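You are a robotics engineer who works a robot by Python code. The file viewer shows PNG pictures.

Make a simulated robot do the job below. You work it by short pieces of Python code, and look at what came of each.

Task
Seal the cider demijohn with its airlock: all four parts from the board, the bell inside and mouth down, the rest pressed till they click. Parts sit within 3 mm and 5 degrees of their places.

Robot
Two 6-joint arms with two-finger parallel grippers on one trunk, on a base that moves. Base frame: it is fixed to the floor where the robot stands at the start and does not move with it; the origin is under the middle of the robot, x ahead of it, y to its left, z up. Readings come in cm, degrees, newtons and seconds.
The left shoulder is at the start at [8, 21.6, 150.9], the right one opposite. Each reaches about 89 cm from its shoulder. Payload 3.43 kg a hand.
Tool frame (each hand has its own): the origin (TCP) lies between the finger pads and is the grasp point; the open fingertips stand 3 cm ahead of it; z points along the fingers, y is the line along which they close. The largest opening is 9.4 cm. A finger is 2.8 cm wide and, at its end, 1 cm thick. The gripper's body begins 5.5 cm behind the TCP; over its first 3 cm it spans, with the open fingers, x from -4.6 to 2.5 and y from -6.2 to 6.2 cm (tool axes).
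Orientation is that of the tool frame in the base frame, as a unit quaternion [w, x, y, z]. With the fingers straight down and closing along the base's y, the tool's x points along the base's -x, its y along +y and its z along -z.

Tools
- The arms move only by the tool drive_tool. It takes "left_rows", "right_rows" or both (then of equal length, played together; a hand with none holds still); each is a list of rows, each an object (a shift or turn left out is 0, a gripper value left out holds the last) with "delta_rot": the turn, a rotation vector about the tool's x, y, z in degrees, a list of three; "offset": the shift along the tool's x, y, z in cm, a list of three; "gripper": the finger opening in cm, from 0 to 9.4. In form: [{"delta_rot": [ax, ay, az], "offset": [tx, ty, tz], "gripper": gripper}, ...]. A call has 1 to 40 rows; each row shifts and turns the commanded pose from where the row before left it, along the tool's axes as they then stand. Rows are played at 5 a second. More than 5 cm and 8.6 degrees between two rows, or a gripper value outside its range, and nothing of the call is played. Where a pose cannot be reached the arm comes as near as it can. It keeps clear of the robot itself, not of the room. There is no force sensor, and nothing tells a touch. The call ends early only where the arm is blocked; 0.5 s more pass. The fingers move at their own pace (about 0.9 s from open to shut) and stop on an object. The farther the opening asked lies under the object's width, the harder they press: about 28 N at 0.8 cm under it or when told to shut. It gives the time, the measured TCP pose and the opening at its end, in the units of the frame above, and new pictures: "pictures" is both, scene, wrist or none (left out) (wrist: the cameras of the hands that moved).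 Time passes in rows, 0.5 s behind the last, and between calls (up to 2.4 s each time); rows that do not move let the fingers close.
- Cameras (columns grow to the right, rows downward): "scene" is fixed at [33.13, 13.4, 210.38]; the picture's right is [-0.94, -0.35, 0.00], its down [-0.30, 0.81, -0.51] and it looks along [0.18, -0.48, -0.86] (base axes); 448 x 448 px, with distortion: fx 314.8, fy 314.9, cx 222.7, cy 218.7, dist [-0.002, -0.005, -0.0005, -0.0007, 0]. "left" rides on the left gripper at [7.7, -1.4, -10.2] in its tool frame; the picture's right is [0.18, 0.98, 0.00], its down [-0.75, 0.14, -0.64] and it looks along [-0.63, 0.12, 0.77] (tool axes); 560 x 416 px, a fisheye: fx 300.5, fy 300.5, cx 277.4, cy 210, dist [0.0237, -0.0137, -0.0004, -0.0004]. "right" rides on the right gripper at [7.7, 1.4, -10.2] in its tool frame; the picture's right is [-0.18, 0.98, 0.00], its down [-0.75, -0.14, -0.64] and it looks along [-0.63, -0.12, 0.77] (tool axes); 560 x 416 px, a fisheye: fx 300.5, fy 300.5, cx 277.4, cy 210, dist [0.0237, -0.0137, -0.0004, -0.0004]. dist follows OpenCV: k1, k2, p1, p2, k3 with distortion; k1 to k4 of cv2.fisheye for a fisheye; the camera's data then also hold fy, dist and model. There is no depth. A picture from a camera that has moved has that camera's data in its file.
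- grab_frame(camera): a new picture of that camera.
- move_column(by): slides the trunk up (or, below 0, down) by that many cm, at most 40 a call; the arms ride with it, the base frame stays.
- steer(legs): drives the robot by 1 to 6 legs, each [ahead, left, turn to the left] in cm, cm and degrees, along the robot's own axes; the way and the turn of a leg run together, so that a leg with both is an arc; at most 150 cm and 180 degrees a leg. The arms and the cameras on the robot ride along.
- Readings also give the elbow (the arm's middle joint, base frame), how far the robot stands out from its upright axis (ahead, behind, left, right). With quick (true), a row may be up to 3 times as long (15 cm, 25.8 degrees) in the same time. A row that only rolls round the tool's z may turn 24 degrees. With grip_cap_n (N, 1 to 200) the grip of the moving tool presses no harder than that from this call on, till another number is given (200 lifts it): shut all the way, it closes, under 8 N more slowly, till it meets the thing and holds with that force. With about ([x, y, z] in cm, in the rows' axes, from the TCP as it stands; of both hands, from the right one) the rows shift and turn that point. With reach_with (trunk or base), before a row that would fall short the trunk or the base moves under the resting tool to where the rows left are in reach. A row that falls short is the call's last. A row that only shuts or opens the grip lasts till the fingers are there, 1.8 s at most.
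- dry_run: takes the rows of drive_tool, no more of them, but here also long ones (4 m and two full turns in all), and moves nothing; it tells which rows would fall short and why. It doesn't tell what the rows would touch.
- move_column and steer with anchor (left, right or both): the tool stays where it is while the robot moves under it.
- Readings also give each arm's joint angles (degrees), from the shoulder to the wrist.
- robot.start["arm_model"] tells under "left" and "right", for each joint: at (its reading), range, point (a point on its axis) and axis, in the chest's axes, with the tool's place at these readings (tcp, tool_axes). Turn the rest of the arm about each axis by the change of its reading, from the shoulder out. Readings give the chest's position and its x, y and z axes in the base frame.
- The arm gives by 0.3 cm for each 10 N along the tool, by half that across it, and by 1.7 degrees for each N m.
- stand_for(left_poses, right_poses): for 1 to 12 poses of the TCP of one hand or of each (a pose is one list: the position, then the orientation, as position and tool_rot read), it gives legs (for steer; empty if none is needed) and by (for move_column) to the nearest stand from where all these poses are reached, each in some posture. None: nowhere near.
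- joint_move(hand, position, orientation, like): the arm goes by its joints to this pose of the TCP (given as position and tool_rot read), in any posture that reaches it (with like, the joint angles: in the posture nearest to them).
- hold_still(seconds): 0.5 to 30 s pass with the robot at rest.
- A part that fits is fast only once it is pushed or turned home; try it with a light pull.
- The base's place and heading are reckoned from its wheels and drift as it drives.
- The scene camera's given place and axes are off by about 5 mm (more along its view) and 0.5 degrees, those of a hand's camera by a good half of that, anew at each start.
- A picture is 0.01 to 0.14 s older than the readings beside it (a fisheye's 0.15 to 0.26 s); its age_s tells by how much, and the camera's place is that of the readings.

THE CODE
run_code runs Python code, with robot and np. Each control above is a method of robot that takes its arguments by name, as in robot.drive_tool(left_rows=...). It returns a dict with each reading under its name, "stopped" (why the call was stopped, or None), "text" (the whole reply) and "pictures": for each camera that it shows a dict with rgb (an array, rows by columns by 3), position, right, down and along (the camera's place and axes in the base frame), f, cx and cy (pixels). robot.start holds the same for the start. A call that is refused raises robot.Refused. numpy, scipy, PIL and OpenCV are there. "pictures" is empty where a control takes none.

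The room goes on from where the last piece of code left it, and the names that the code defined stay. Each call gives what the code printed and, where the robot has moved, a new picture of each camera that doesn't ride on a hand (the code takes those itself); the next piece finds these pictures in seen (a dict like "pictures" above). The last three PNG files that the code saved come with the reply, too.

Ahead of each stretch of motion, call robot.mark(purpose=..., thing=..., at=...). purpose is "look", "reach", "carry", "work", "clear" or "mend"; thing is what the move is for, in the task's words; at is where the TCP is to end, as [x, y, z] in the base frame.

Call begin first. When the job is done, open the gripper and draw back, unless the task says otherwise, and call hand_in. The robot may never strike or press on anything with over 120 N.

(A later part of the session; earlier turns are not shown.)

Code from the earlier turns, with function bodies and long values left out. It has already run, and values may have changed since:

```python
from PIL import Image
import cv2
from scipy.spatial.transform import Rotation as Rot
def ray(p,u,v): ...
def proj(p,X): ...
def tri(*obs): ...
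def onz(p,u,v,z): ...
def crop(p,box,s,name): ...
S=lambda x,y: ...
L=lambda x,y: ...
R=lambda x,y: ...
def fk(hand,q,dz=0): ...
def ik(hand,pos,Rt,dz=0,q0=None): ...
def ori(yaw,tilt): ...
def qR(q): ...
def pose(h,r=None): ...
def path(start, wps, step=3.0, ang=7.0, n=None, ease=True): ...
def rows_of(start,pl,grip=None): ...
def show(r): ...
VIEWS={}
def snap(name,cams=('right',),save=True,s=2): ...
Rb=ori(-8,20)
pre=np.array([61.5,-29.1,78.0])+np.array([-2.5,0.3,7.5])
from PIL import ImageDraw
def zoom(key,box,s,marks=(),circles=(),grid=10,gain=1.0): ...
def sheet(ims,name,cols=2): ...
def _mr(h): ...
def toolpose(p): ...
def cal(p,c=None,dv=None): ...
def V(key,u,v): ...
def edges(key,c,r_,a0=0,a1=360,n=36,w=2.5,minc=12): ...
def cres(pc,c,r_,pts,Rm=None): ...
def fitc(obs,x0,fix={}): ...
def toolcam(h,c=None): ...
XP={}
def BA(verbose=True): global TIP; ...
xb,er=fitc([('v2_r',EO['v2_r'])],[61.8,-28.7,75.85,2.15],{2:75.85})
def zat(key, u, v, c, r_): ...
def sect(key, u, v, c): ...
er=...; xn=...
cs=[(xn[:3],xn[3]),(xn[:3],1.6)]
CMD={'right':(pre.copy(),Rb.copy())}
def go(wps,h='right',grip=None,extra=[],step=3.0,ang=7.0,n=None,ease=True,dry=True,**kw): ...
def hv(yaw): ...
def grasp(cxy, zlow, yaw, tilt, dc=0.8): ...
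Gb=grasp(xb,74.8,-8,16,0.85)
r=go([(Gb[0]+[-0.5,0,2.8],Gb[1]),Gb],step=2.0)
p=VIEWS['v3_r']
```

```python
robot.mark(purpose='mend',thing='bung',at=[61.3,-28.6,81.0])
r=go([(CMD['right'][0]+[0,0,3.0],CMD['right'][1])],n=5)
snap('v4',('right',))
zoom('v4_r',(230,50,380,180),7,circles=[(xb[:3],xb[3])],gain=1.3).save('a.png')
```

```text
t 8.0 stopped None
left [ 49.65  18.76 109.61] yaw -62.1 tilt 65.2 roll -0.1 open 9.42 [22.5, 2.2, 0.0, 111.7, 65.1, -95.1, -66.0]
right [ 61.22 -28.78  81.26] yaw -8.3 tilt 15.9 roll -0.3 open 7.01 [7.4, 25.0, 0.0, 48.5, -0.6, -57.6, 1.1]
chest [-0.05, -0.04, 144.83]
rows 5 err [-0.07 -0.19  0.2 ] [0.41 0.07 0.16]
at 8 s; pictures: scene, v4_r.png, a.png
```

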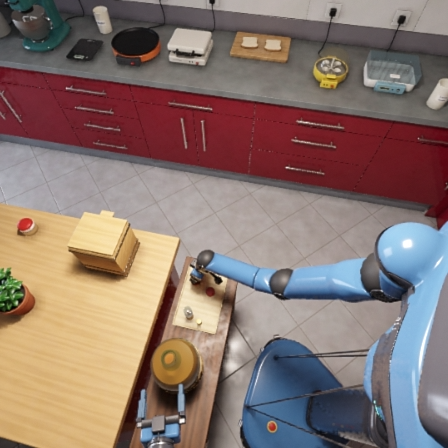

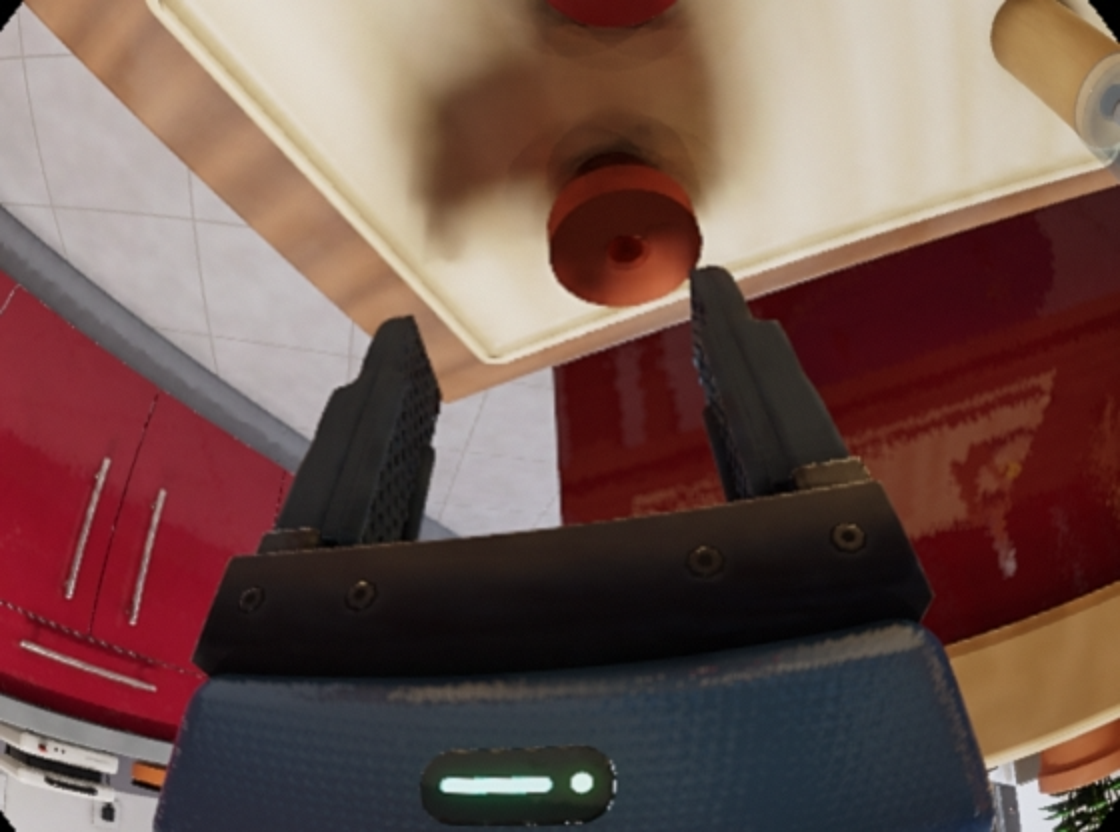

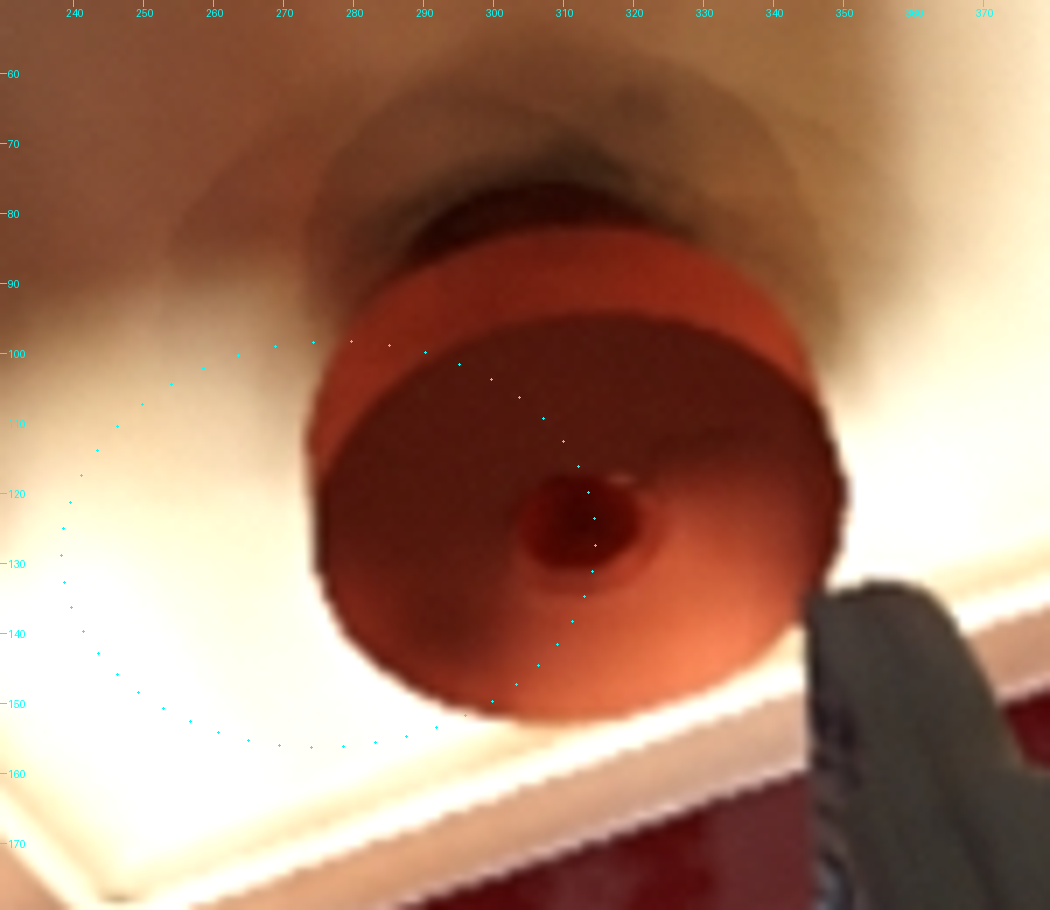

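```python
def autoc(key,uv,z,r0,a0=0,a1=360,fixr=False):
    c=onz(*V(key,*uv),z); x=np.r_[c,r0]
    for w in (3.5,2,1.5):
        e=edges(key,x[:3],x[3],a0,a1,w=w); x,er=fitc([(key,e)],x,{2:z,3:r0} if fixr else {2:z})
    return x,er,e
xb2,er,e=autoc('v4_r',(312.3,125),75.85,2.14); print(xb2,er,len(e))
print(fitc([('v4_r',e)],xb2,{3:2.14}))
print(VIEWS['v4_r']['tp'][0], CMD['right'][0])
sheet([zoom('v4_r',(200,60,360,215),6,marks=list(XP.values()),circles=[(xb2[:3],xb2[3]),([xb2[0],xb2[1],72.8],1.45),([xb2[0],xb2[1],74.7],xb2[3])])],'a.png')
```

```text
[ 62.08 -26.65  75.85   2.16] 0.29 36
(array([ 61.98, -26.64,  75.98,   2.14]), 0.29)
[ 61.29675142 -28.66782255  81.23357923] [ 61.29448166 -28.58722434  81.05589552]
at 8 s; pictures: a.png
```

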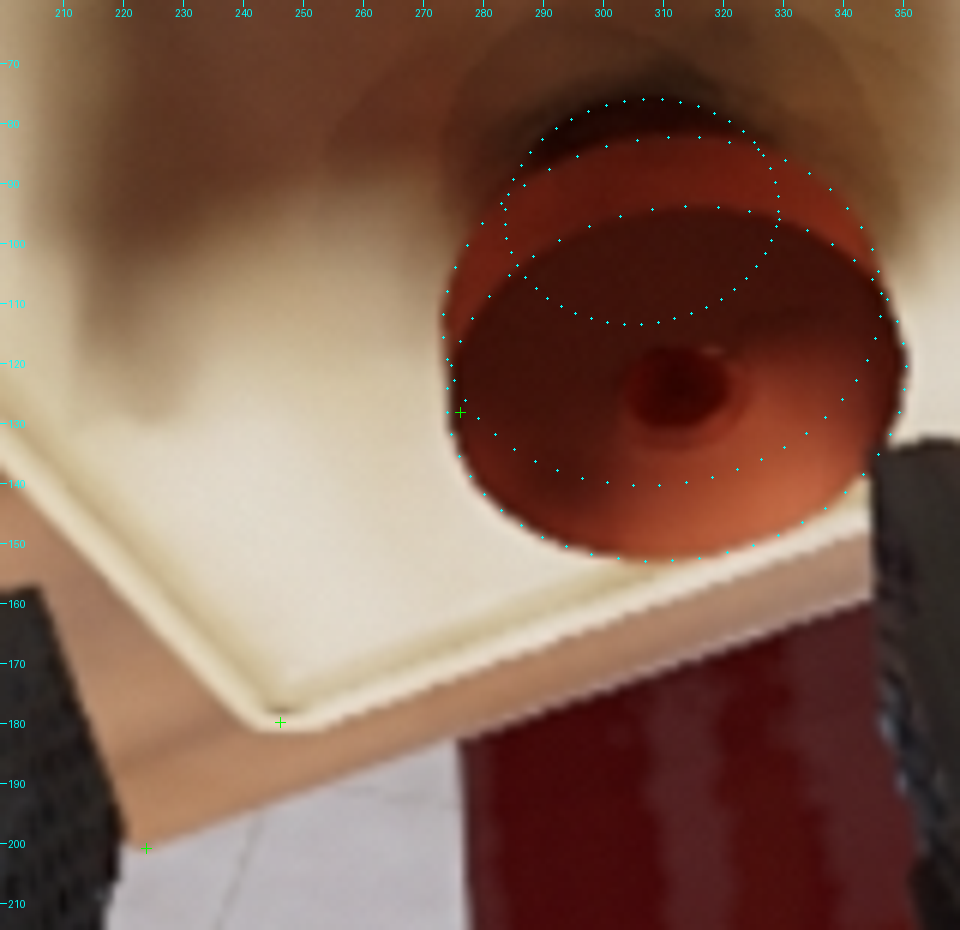

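```python
CMD['right']=(CMD['right'][0]+np.array([0,-0.06,0.13]),CMD['right'][1])
robot.mark(purpose='reach',thing='bung',at=[61.7,-26.6,78.1])
xb2=np.array([62.05,-26.65,75.87,2.15])
Gb=grasp(xb2,74.82,-8,16,0.85)
r=go([(Gb[0]+[-0.05,-0.2,1.9],Gb[1]),Gb],step=1.2)
snap('v5',('right',),save=False)
x,er,e=autoc('v5_r',(277,160),75.87,2.15); print(x,er,len(e))
zoom('v5_r',(180,90,380,240),6,circles=[(xb2[:3],xb2[3]),([xb2[0],xb2[1],72.8],1.45)],gain=1.3).save('a.png')
```

```text
t 9.4 stopped None
left [ 49.65  18.78 109.59] yaw -61.9 tilt 65.2 roll -0.0 open 9.42 [22.5, 2.2, 0.0, 111.7, 65.1, -95.1, -66.0]
right [ 61.76 -26.5   78.06] yaw -8.3 tilt 15.9 roll -0.3 open 7.01 [4.8, 30.8, 0.0, 32.1, -1.7, -47.0, 4.4]
chest [-0.04, -0.02, 144.83]
rows 5 err [ 0.09  0.1  -0.02] [0.41 0.07 0.16]
[ 61.5  -26.35  75.87   2.06] 0.28 29
at 9 s; pictures: scene, a.png
```

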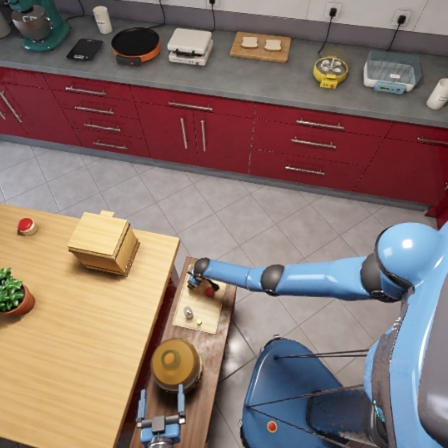

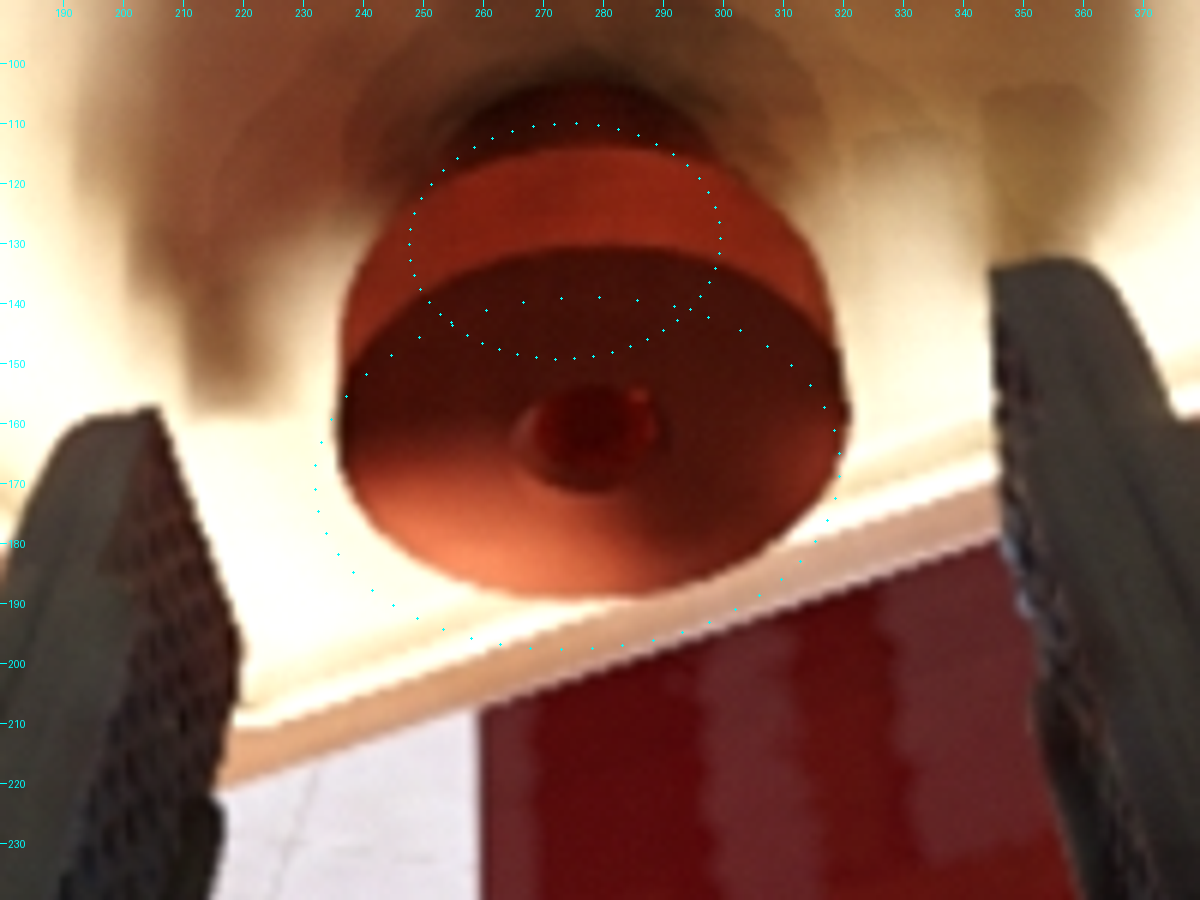

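```python
snap('v5b',('right',),save=False)
x,er,e=autoc('v5b_r',(277,160),75.87,2.15); print(x,er,len(e))
print(fitc([('v5b_r',e)],x,{3:2.15}), VIEWS['v5b_r']['tp'][0],VIEWS['v5_r']['tp'][0],VIEWS['v5b_r']['position'],VIEWS['v5_r']['position'])
zoom('v5b_r',(0,0,560,260),2.5,marks=list(XP.values()),circles=[(xb2[:3],xb2[3]),([xb2[0],xb2[1],72.8],1.45),([54.3,-24.65,73.9],2.0)],gain=1.1,grid=20).save('a.png')
```

```text
[ 61.5  -26.35  75.87   2.05] 0.28 35
(array([ 61.98, -26.48,  75.41,   2.15]), 0.28) [ 61.72774639 -26.52262161  78.08478535] [ 61.72774639 -26.52262161  78.08478535] [ 51.8  -23.66  85.79] [ 51.8  -23.66  85.79]
at 9 s; pictures: a.png
```

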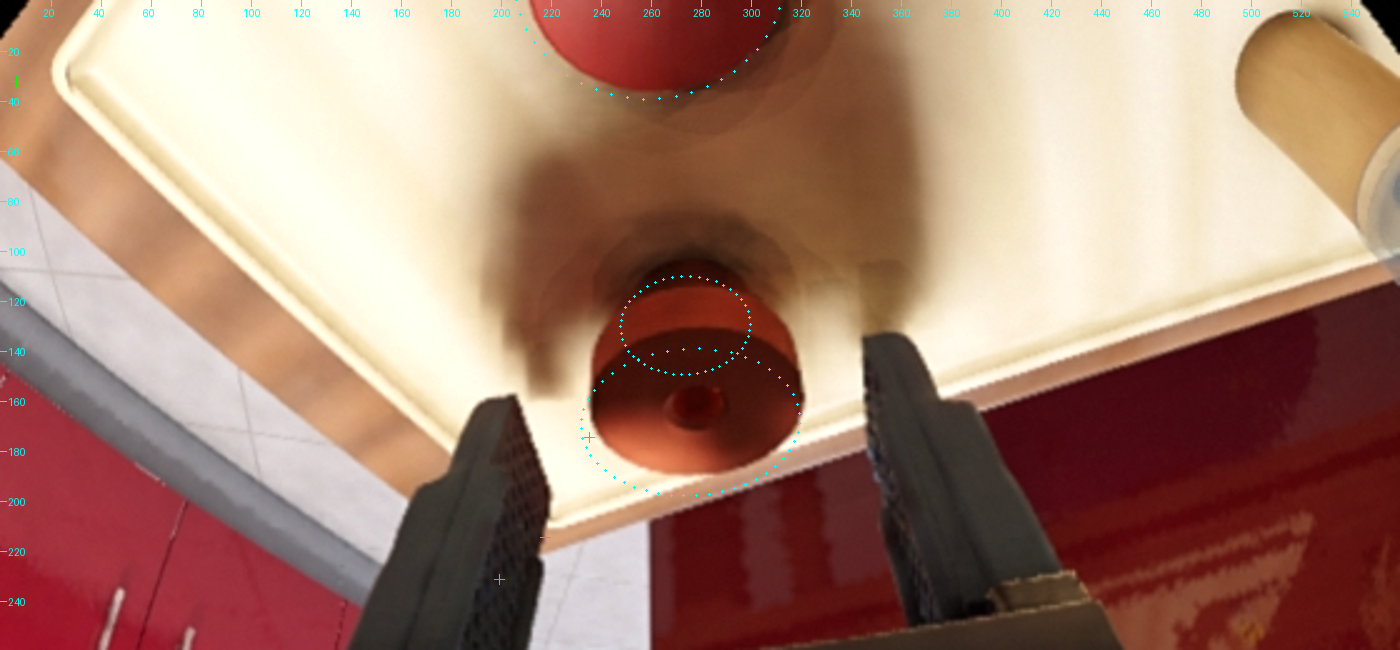

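```python
r=robot.hold_still(seconds=0.5); show(r)
snap('v5c',('right',),save=False)
x,er,e=autoc('v5c_r',(277,162),75.87,2.15); print(x,er,len(e))
print(fitc([('v5c_r',e)],x,{3:2.15}), VIEWS['v5c_r']['tp'][0],VIEWS['v5c_r']['position'])
```

```text
t 9.9 stopped None
left [ 49.62  18.77 109.6 ] yaw -62.0 tilt 65.2 roll 0.1 open 9.42 [22.5, 2.2, 0.0, 111.7, 65.1, -95.1, -66.0]
right [ 61.68 -26.57  78.05] yaw -8.3 tilt 15.9 roll -0.3 open 7.01 [4.9, 30.7, 0.0, 32.2, -1.6, -47.0, 4.3]
chest [-0.07, -0.02, 144.83]
[ 61.56 -26.51  75.87   2.21] 0.57 7
(array([ 61.29, -26.43,  76.13,   2.15]), 0.57) [ 61.66257227 -26.59139762  78.08910147] [ 51.75 -23.73  85.81]
at 10 s; pictures: scene
```

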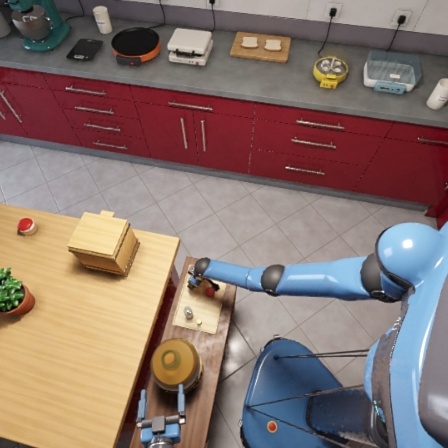

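```python
x,er,e=autoc('v5c_r',(275.5,170),75.87,2.15); print(x,er,len(e)); print(fitc([('v5c_r',e)],x,{3:2.15}))
zoom('v5c_r',(180,90,380,240),6,marks=list(XP.values()),circles=[(xb2[:3],xb2[3]),([xb2[0],xb2[1],72.8],1.45)],gain=1.3).save('a.png')
```

```text
[ 61.84 -26.52  75.87   2.13] 0.26 36
(array([ 61.93, -26.55,  75.78,   2.15]), 0.26)
at 10 s; pictures: a.png
```

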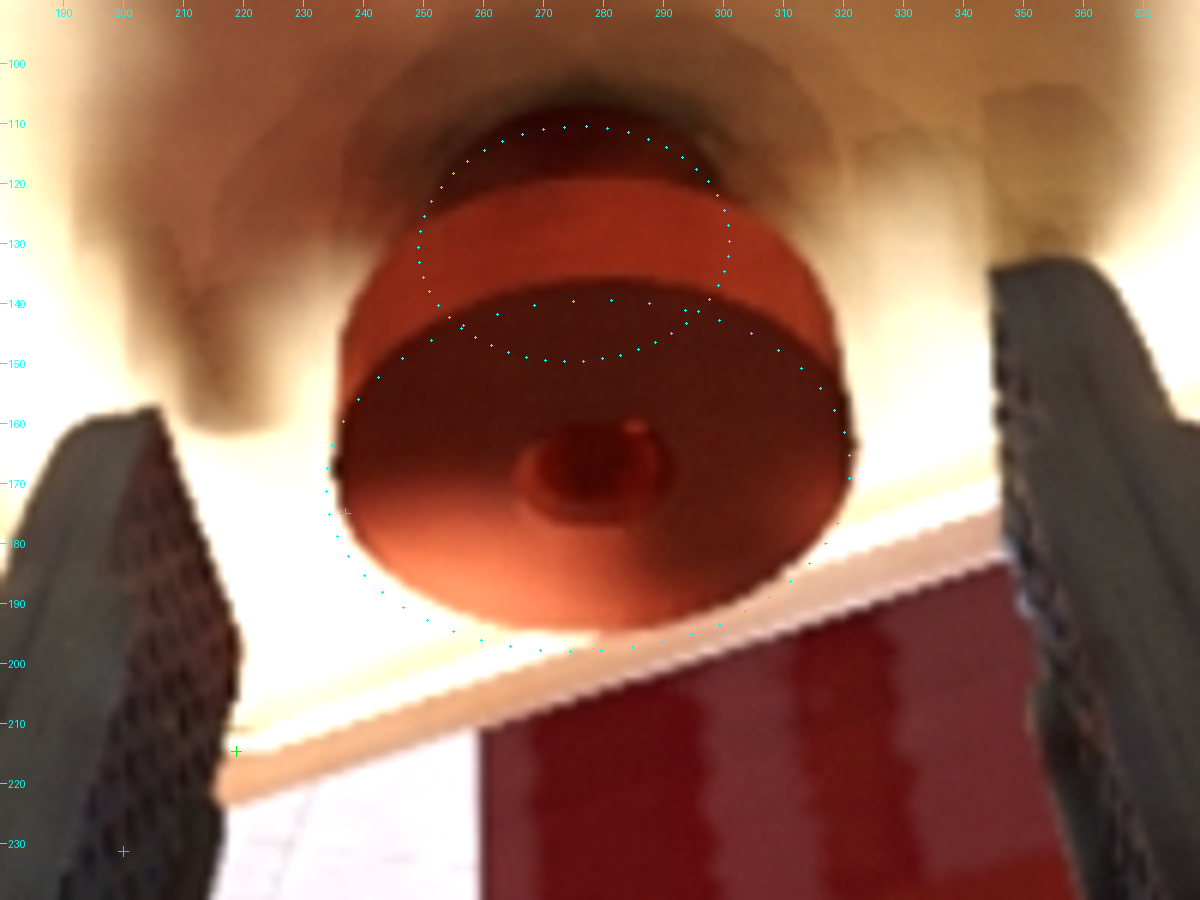

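```python
Z=[{},{}]
r=robot.drive_tool(right_rows=[{'gripper':0.0}]); show(r)
snap('v6',('right','left'),save=False)
x,er,e=autoc('v6_r',(277,169),75.8,2.15); print(x,er,len(e)); print(fitc([('v6_r',e)],x,{3:2.15}))
zoom('v6_r',(180,90,380,240),6,circles=[(x[:3],x[3]),([x[0],x[1],72.75],1.45),([x[0],x[1],74.65],2.15)],gain=1.3).save('a.png')
zoom('v6_l',(215,60,315,115),10,gain=1.3,grid=5).save('b.png')
```

```text
t 11.3 stopped None
left [ 49.6   18.78 109.61] yaw -62.0 tilt 65.2 roll 0.1 open 9.42 [22.5, 2.2, 0.0, 111.7, 65.1, -95.1, -66.0]
right [ 61.72 -26.56  78.09] yaw -8.4 tilt 16.2 roll -0.2 open 4.23 [4.9, 30.7, 0.0, 32.2, -1.6, -46.9, 4.3]
chest [0.02, 0.09, 144.83]
[ 62.01 -26.7   75.8    2.14] 0.33 30
(array([ 62.06, -26.71,  75.76,   2.15]), 0.33)
at 11 s; pictures: scene, a.png, b.png
```

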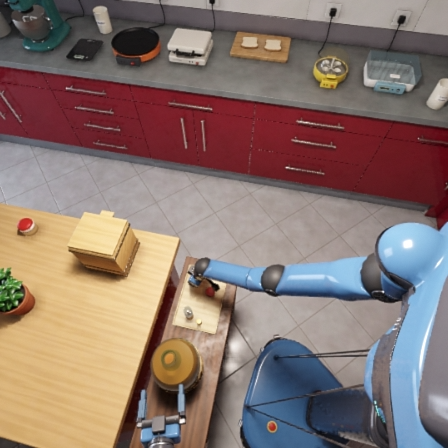

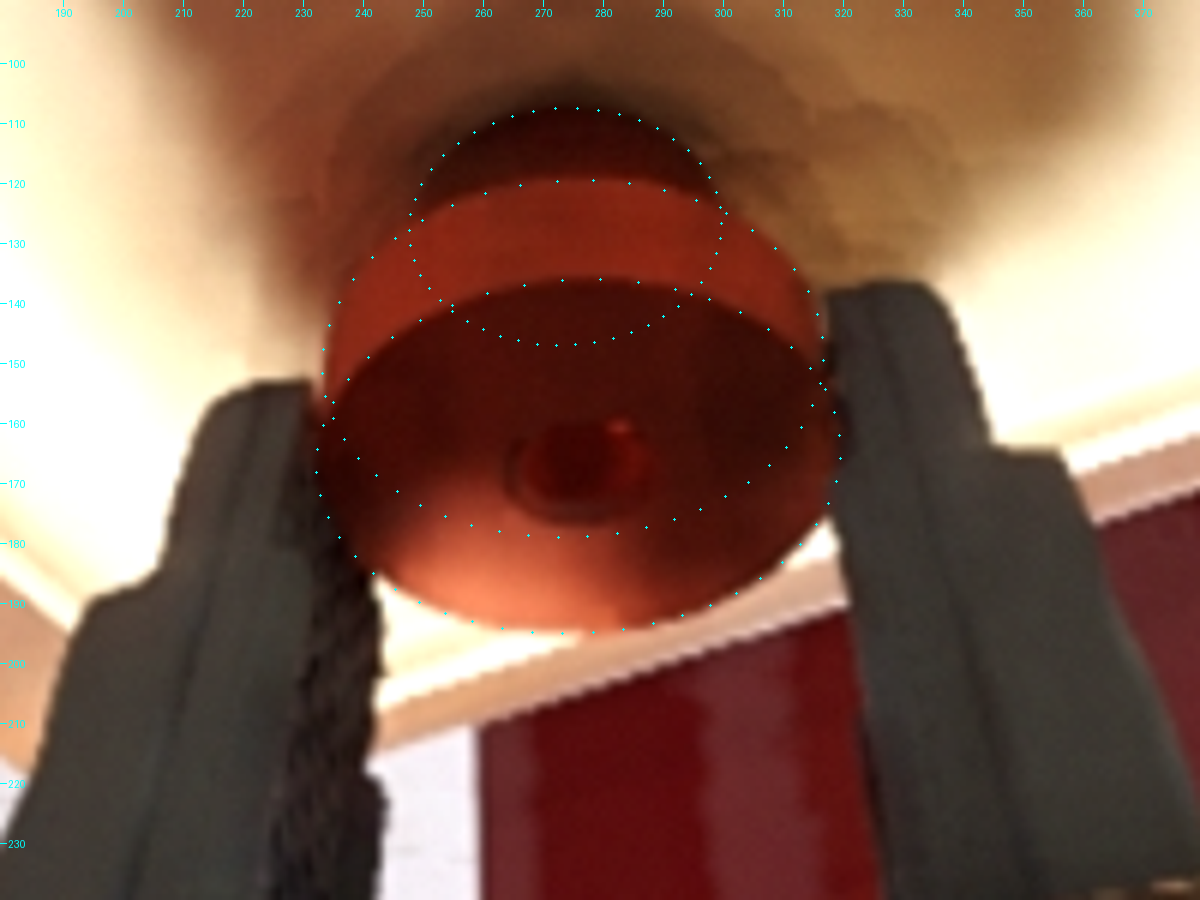

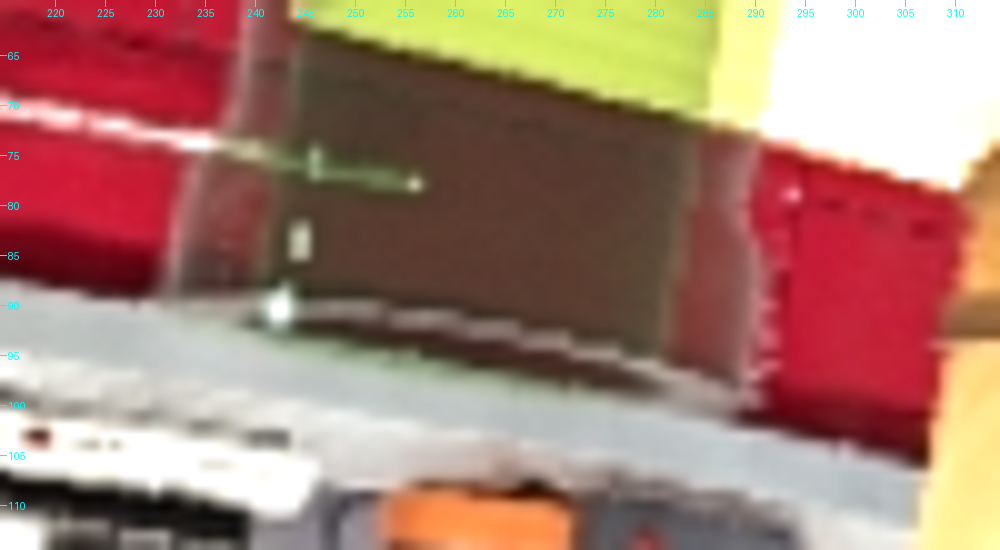

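```python
def Rz(a): return Rot.from_euler('z',a,degrees=True).as_matrix()
def avgpose(keys):
    return np.mean([VIEWS[k]['tp'][0] for k in keys],0),Rot.from_matrix(np.array([VIEWS[k]['tp'][1] for k in keys])).mean().as_matrix()
CMD['right']=avgpose(['v5_r','v5c_r','v6_r']); print(CMD['right'][0])
T,Rm=VIEWS['v6_r']['tp']; hb=Rm.T@(np.array([62.03,-26.7,75.78])-T); print('bung top in tool',hb)
print(tri(V('v6_l',260.4,95),V('v0_s',168.3,357.5)))
NK=np.array([53.95,8.2,104.0])
R1=CMD['right'][1]; Rn=Rz(39)@R1; p0=CMD['right'][0]
above=NK+[0,0,3.05+1.6]-Rn@hb; print(above)
robot.mark(purpose='carry',thing='bung',at=list((NK+[0,0,1.15]-Rn@hb).round(1)))
r=go([(p0+[-0.3,0,5],R1),((59,-22,96),Rz(8)@R1),((55.5,-9,109.5),Rz(24)@R1),(above+[-0.2,-3.5,1.3],Rz(36)@R1),(above,Rn)],step=3.6,extra=Z)
snap('v7',('right','left'))
```

```text
[ 61.72520615 -26.57815786  78.09032356]
bung top in tool [ 0.40162692 -0.03216466  2.29624576]
(array([ 53.92,   8.12, 103.95]), [0.02, 0.02])
[ 53.71396444   8.11147145 110.96765685]
t 15.7 stopped None
left [ 49.62  18.76 109.6 ] yaw -62.0 tilt 65.2 roll 0.1 open 9.42 [22.5, 2.2, 0.0, 111.7, 65.1, -95.1, -66.0]
right [ 53.56   8.03 111.11] yaw 30.8 tilt 16.1 roll -0.0 open 4.23 [-33.3, 29.1, 0.0, 97.2, -0.7, -110.2, 2.2]
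chest [0.05, 0.07, 144.83]
rows 21 err [-0.15 -0.08  0.14] [-0.31 -0.07 -0.08]
at 16 s; pictures: scene, v7_r.png, v7_l.png
```

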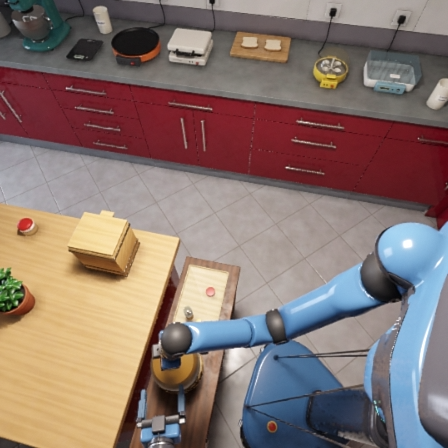

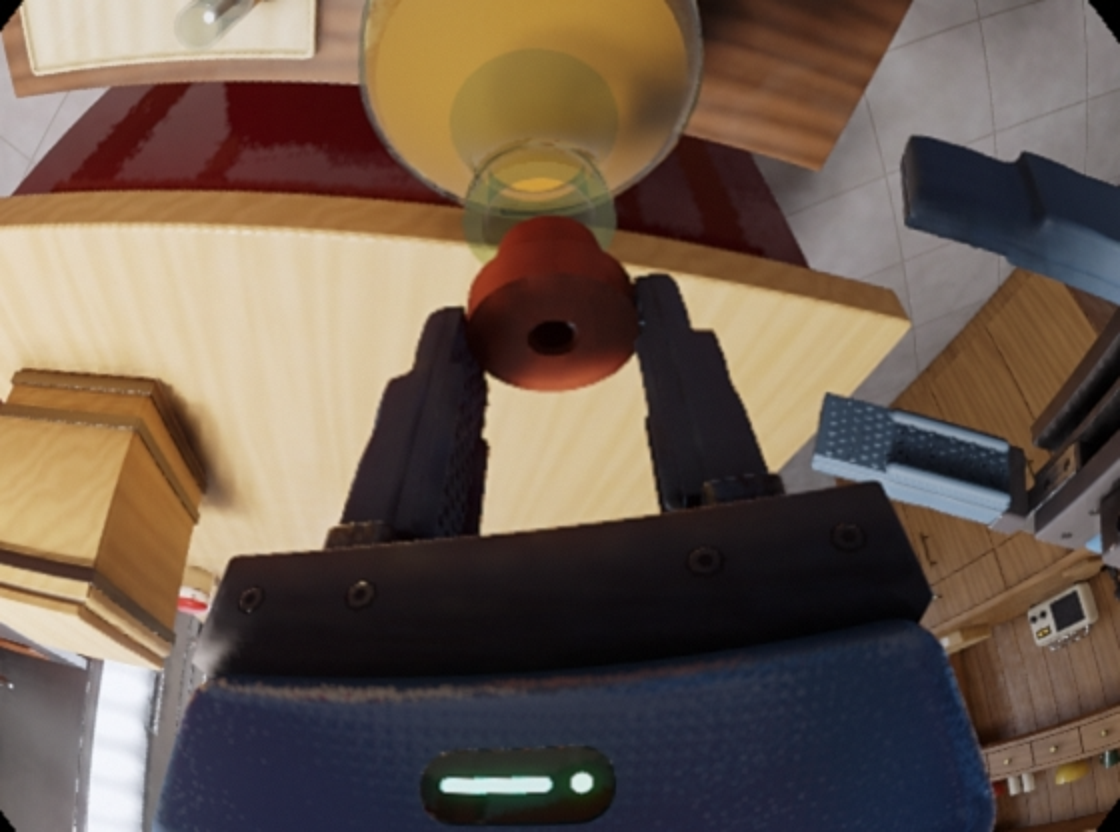

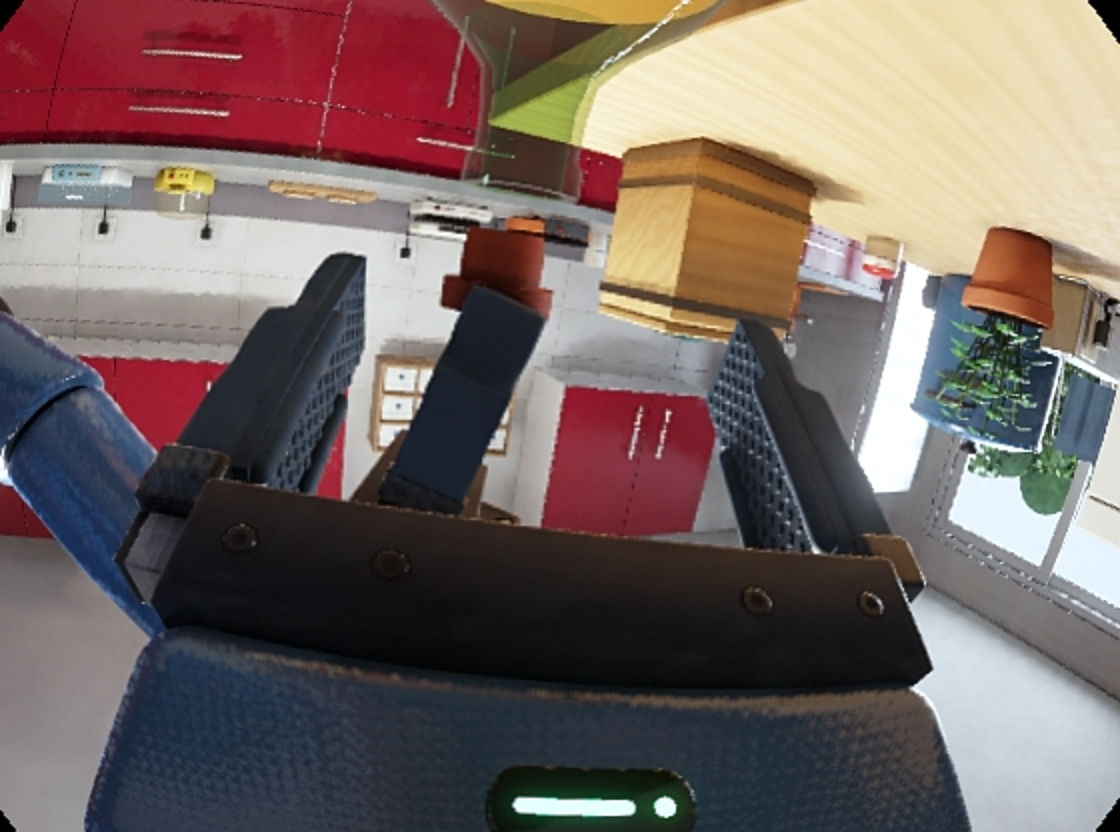

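```python
def rect(key,c,z0,z1,hw=3.5,s=100,gain=1.0,gamma=1.0,circles=(),axis=True):
    p=VIEWS[key]; pc=cal(p); c=np.array(c[:2],float)
    d=c-pc['position'][:2]; d/=np.linalg.norm(d); n=np.array([d[1],-d[0],0])   # to the viewer's right
    xs=(np.arange(int(2*hw*s))+.5)/s-hw; zs=z1-(np.arange(int((z1-z0)*s))+.5)/s
    XX,ZZ=np.meshgrid(xs,zs); Pw=np.r_[c,0]+XX.reshape(-1,1)*n+ZZ.reshape(-1,1)*np.array([0,0,1.])
    uv=proj(pc,Pw).astype(np.float32).reshape(len(zs),len(xs),2)
    a=cv2.remap(p['rgb'],uv[...,0],uv[...,1],cv2.INTER_CUBIC)
    a=(np.clip((a/255.)**gamma*gain,0,1)*255).astype(np.uint8)
    im=Image.fromarray(a); dr=ImageDraw.Draw(im)
    for z in range(int(np.ceil(z0)),int(z1)+1):
        y=(z1-z)*s; dr.line([0,y,12,y],fill=(0,255,255)); dr.text((14,y-5),str(z),fill=(0,255,255))
    for x in range(-int(hw),int(hw)+1):
        X=(x+hw)*s; dr.line([X,0,X,12],fill=(0,255,255)); dr.text((X+2,12),str(x),fill=(0,255,255))
    if axis:
        for y in range(0,im.height,12): dr.line([hw*s,y,hw*s,y+2],fill=(0,255,0))
    o=pc['position']; d3=np.r_[d,0]
    for cc,r_ in circles:
        A=np.linspace(0,2*np.pi,60,endpoint=False); Q=np.array(cc)+r_*np.stack([np.cos(A),np.sin(A),0*A],1)
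        t=((np.r_[c,0]-o)@d3)/((Q-o)@d3); W=o+(Q-o)*t[:,None]
        for w in W:
            X=((w-np.r_[c,0])@n+hw)*s; y=(z1-w[2])*s; dr.ellipse([X-1,y-1,X+1,y+1],fill=(0,255,255))
    print(key,'right of view =',n.round(3),'dist',round(float(np.linalg.norm(c-o[:2])),1),'cam z',o[2].round(2))
    return im
def flat(key,c,z,hw=3.5,s=100,gain=1.0,gamma=1.0,rs=()):
    # top view on the level plane z: picture's up is base +x, its left is base +y
    p=VIEWS[key]; pc=cal(p); g=hw-(np.arange(int(2*hw*s))+.5)/s
    YY,XX=np.meshgrid(g,g); Pw=np.stack([c[0]+XX.ravel(),c[1]+YY.ravel(),np.full(XX.size,z)],1)
    uv=proj(pc,Pw).astype(np.float32).reshape(len(g),len(g),2)
    a=cv2.remap(p['rgb'],uv[...,0],uv[...,1],cv2.INTER_CUBIC); a=(np.clip((a/255.)**gamma*gain,0,1)*255).astype(np.uint8)
    im=Image.fromarray(a); dr=ImageDraw.Draw(im); m=hw*s
    dr.line([m-6,m,m+6,m],fill=(0,255,0)); dr.line([m,m-6,m,m+6],fill=(0,255,0))
    for r_ in rs:
        for A in np.linspace(0,2*np.pi,60,endpoint=False):
            X=m+r_*s*np.cos(A); y=m+r_*s*np.sin(A); dr.ellipse([X-1,y-1,X+1,y+1],fill=(0,255,255))
    return im
T,Rm=VIEWS['v7_r']['tp']; bt=T+Rm@hb; print('bung top',bt)
sheet([rect('v7_l',NK,101,111,gamma=.7),rect('v7_r',NK,99,109,gamma=.8,circles=[(NK,2.35),(NK,1.6),(bt-[0,0,3.05],1.45)])],'a.png')
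sheet([flat('v7_r',NK,104,rs=(2.35,1.6)),flat('v7_r',bt,bt[2],rs=(2.15,.45),gamma=.6)],'b.png')
```

```text
Traceback (most recent call last):
  File "code21", line 37, in <module>
    T,Rm=VIEWS['v7_r']['tp']; bt=T+Rm@hb; print('bung top',bt)
         ~~~~~~~~~~~~~^^^^^^
KeyError: 'tp'
at 16 s; pictures: none, as the robot has not moved
```

```python
def tp(key):
    cal(VIEWS[key]); return VIEWS[key]['tp']
T,Rm=tp('v7_r'); bt=T+Rm@hb; print('bung top',bt)
sheet([rect('v7_l',NK,101,111,gamma=.7),rect('v7_r',NK,99,109,gamma=.8,circles=[(NK,2.35),(NK,1.6),(bt-[0,0,3.05],1.45)])],'a.png')
sheet([flat('v7_r',NK,104,rs=(2.35,1.6)),flat('v7_r',bt,bt[2],rs=(2.15,.45),gamma=.6)],'b.png')
```

```text
bung top [ 53.78485077   8.15530669 108.74576821]
v7_l right of view = [-0.88  -0.476  0.   ] dist 23.7 cam z 106.65
v7_r right of view = [ 0.391 -0.92   0.   ] dist 11.1 cam z 118.65
at 16 s; pictures: a.png, b.png
```

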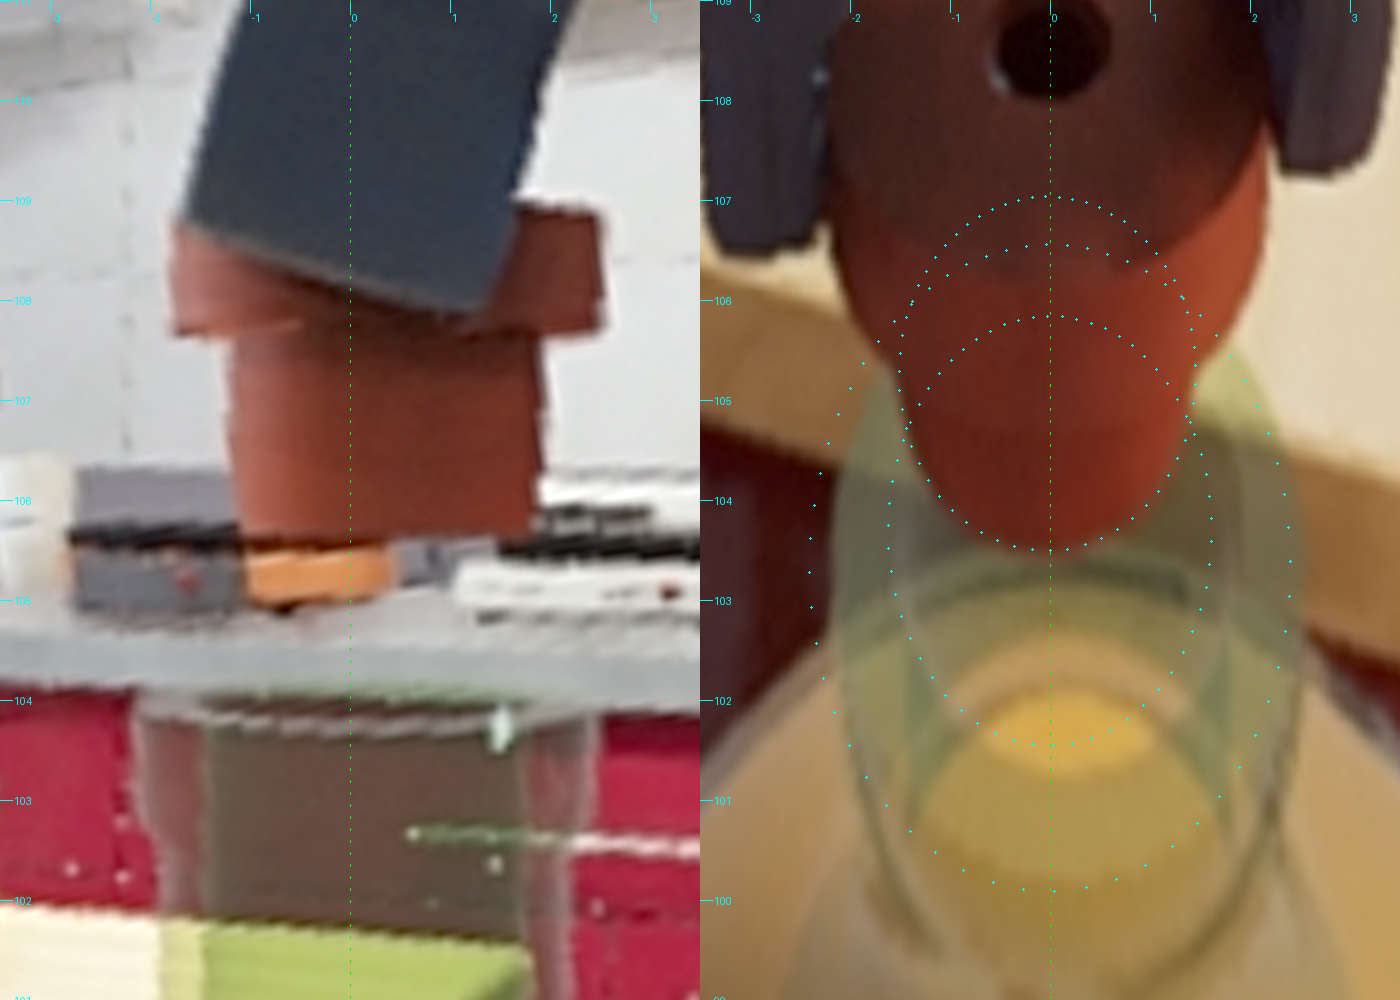

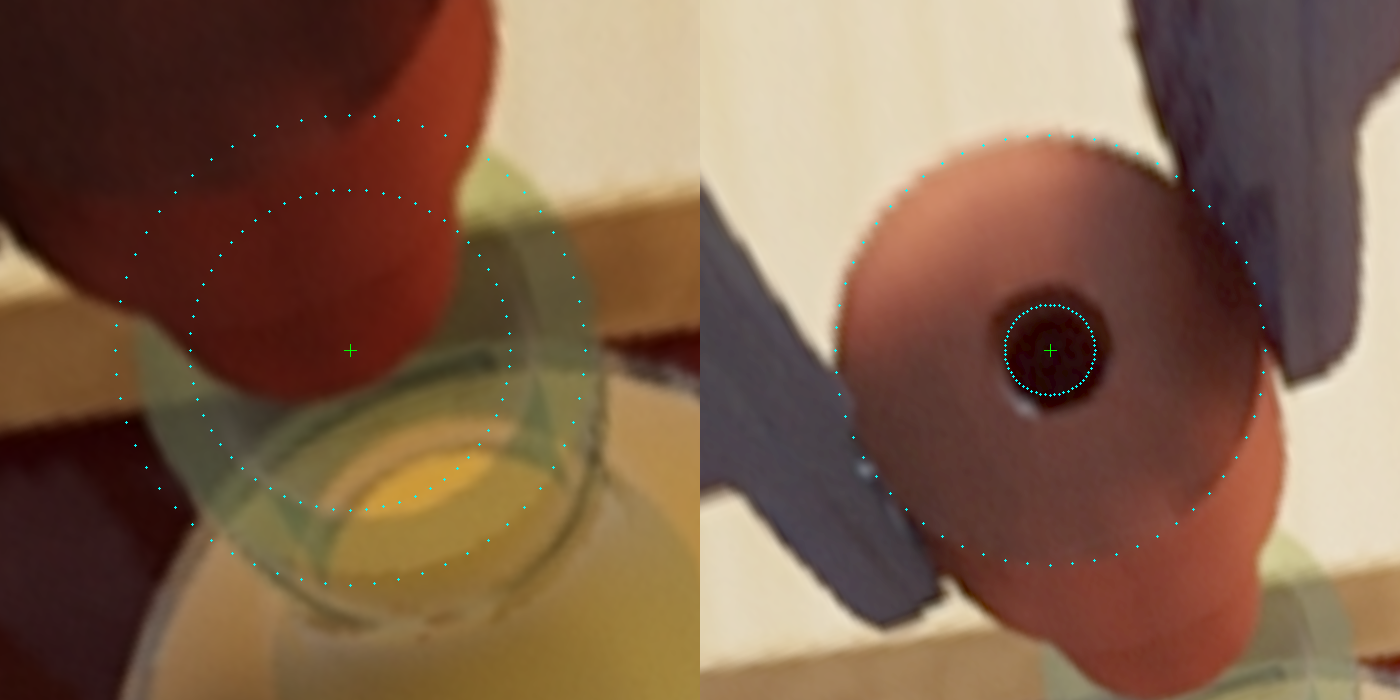

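```python
p0,Rn=CMD['right']; dxy=np.array([0.30,-0.08,0])
robot.mark(purpose='work',thing='bung',at=list((p0+dxy-[0,0,3.75]).round(1)))
r=go([(p0+dxy-[0,0,1.0],Rn),(p0+dxy-[0,0,4.25],Rn)],step=0.6,extra=Z)
snap('v8',('right','left'),save=False)
NK=np.array([53.9,7.97,103.92])
sheet([rect('v8_l',NK,100,108,gamma=.7),rect('v8_r',NK,99,107,gamma=.7)],'a.png')
```

```text
t 18.0 stopped None
left [ 49.67  18.65 109.54] yaw -61.8 tilt 65.3 roll 0.1 open 9.42 [22.5, 2.2, 0.0, 111.7, 65.1, -95.1, -66.1]
right [ 53.83   8.04 107.3 ] yaw 30.8 tilt 16.5 roll -0.1 open 4.23 [-33.1, 26.6, 0.0, 93.7, -0.9, -104.0, 1.9]
chest [-0.12, -0.02, 144.95]
rows 11 err [-0.18  0.01  0.58] [-0.19 -0.51 -0.09]
v8_l right of view = [-0.882 -0.471  0.   ] dist 23.9 cam z 106.62
v8_r right of view = [ 0.386 -0.922  0.   ] dist 10.8 cam z 114.76
at 18 s; pictures: scene, a.png
```

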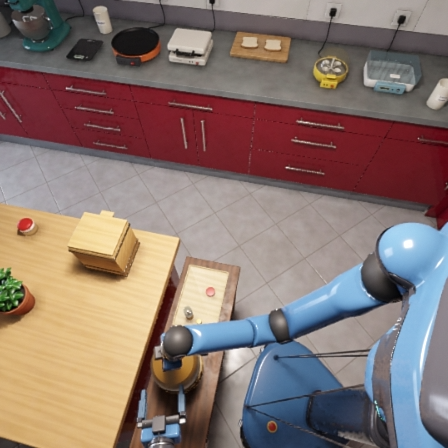

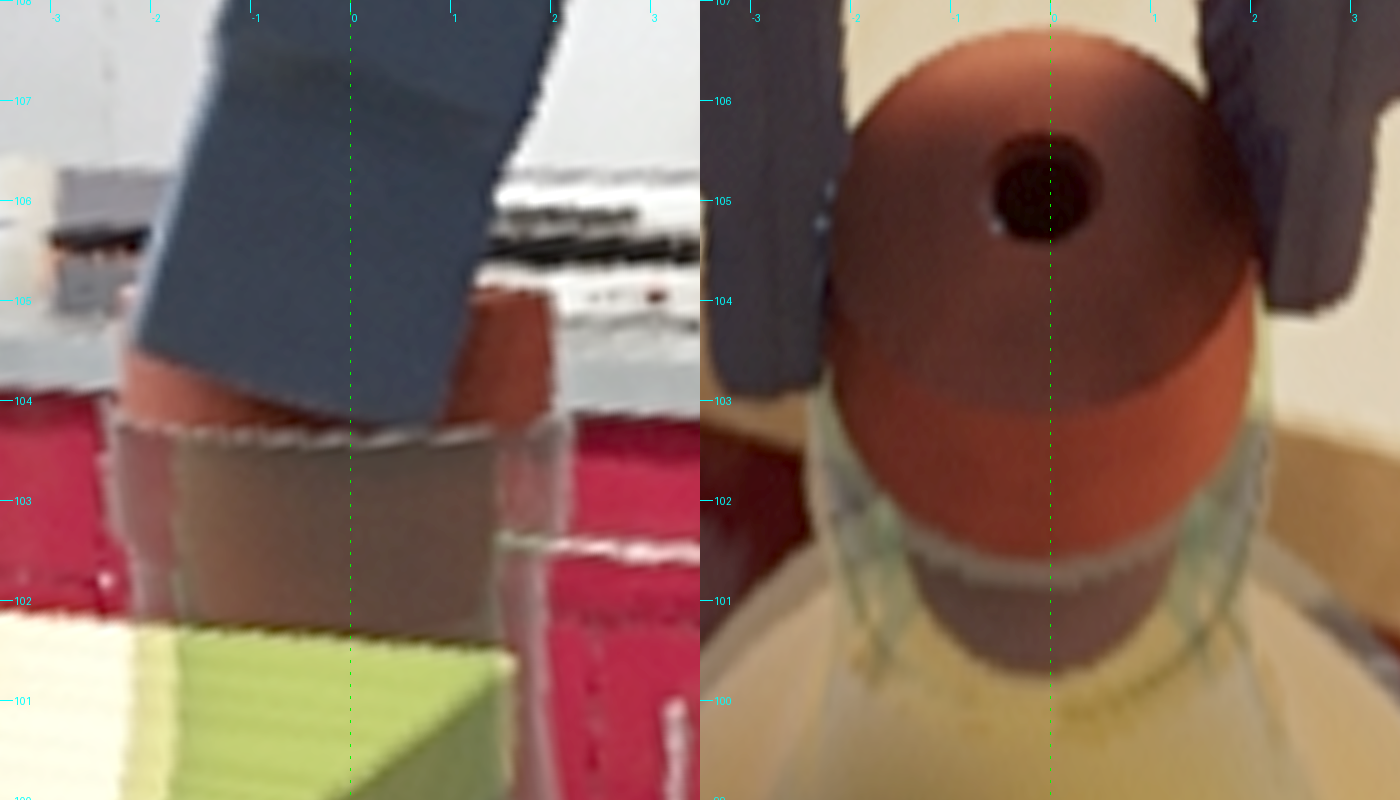

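```python
p0,Rn=CMD['right']
r=go([(p0-[0,0,0.6],Rn)],n=2,extra=Z)
snap('v9',('right','left'),save=False)
sheet([rect('v9_l',NK,101,107,gamma=.7),rect('v9_r',NK,99,107,gamma=.7)],'a.png')
```

```text
t 18.9 stopped None
left [ 49.49  18.72 109.62] yaw -61.9 tilt 65.2 roll 0.2 open 9.42 [22.5, 2.2, 0.0, 111.7, 65.1, -95.1, -66.1]
right [ 53.82   8.04 107.25] yaw 30.9 tilt 16.8 roll -0.2 open 4.23 [-33.0, 26.5, 0.0, 93.6, -0.7, -103.5, 1.8]
chest [-0.15, -0.16, 144.82]
rows 4 err [-0.19  0.01  1.13] [-0.15 -0.74 -0.24]
v9_l right of view = [-0.881 -0.473  0.   ] dist 23.9 cam z 106.7
v9_r right of view = [ 0.389 -0.921  0.   ] dist 10.9 cam z 114.72
at 19 s; pictures: scene, a.png
```

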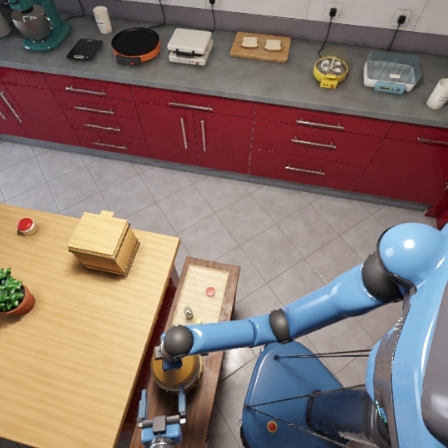

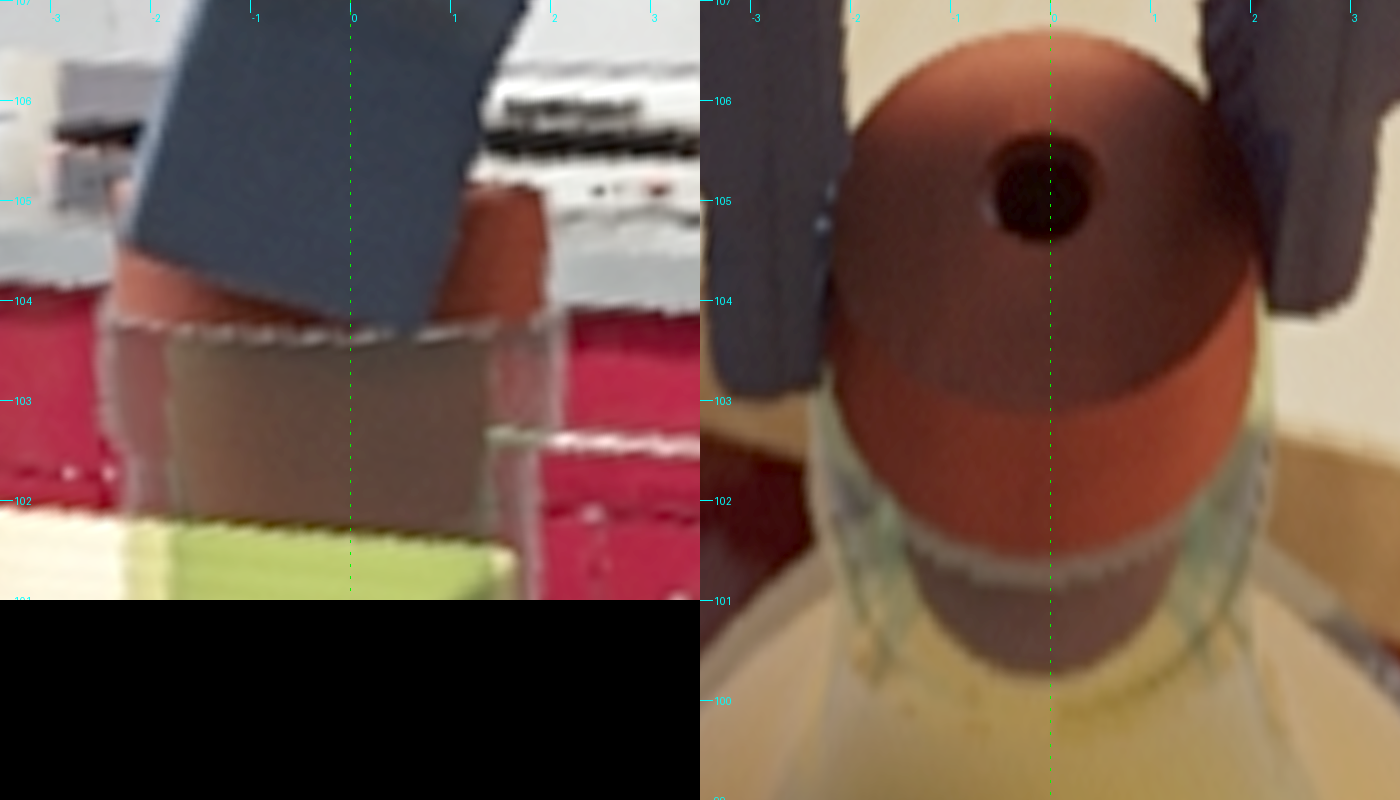

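```python
p0,Rn=CMD['right']
r=go([(p0+[0,0,1.4],Rn)],n=3,extra=Z)
snap('v10',('right','left'),save=False)
sheet([rect('v10_l',NK,100,108,gamma=.7),rect('v10_r',NK,99,107,gamma=.7)],'a.png')
```

```text
t 20.0 stopped None
left [ 49.87  18.92 109.69] yaw -62.0 tilt 65.3 roll -0.1 open 9.42 [22.5, 2.2, 0.0, 111.8, 65.1, -95.2, -65.9]
right [ 53.86   8.05 107.26] yaw 30.9 tilt 15.8 roll -0.1 open 4.23 [-33.0, 26.8, 0.0, 93.7, -0.6, -104.5, 1.9]
chest [0.13, 0.07, 144.71]
rows 5 err [-0.15  0.02 -0.26] [-0.27  0.2  -0.16]
v10_l right of view = [-0.888 -0.461  0.   ] dist 24.0 cam z 106.69
v10_r right of view = [ 0.391 -0.92   0.   ] dist 10.8 cam z 114.88
at 20 s; pictures: scene, a.png
```

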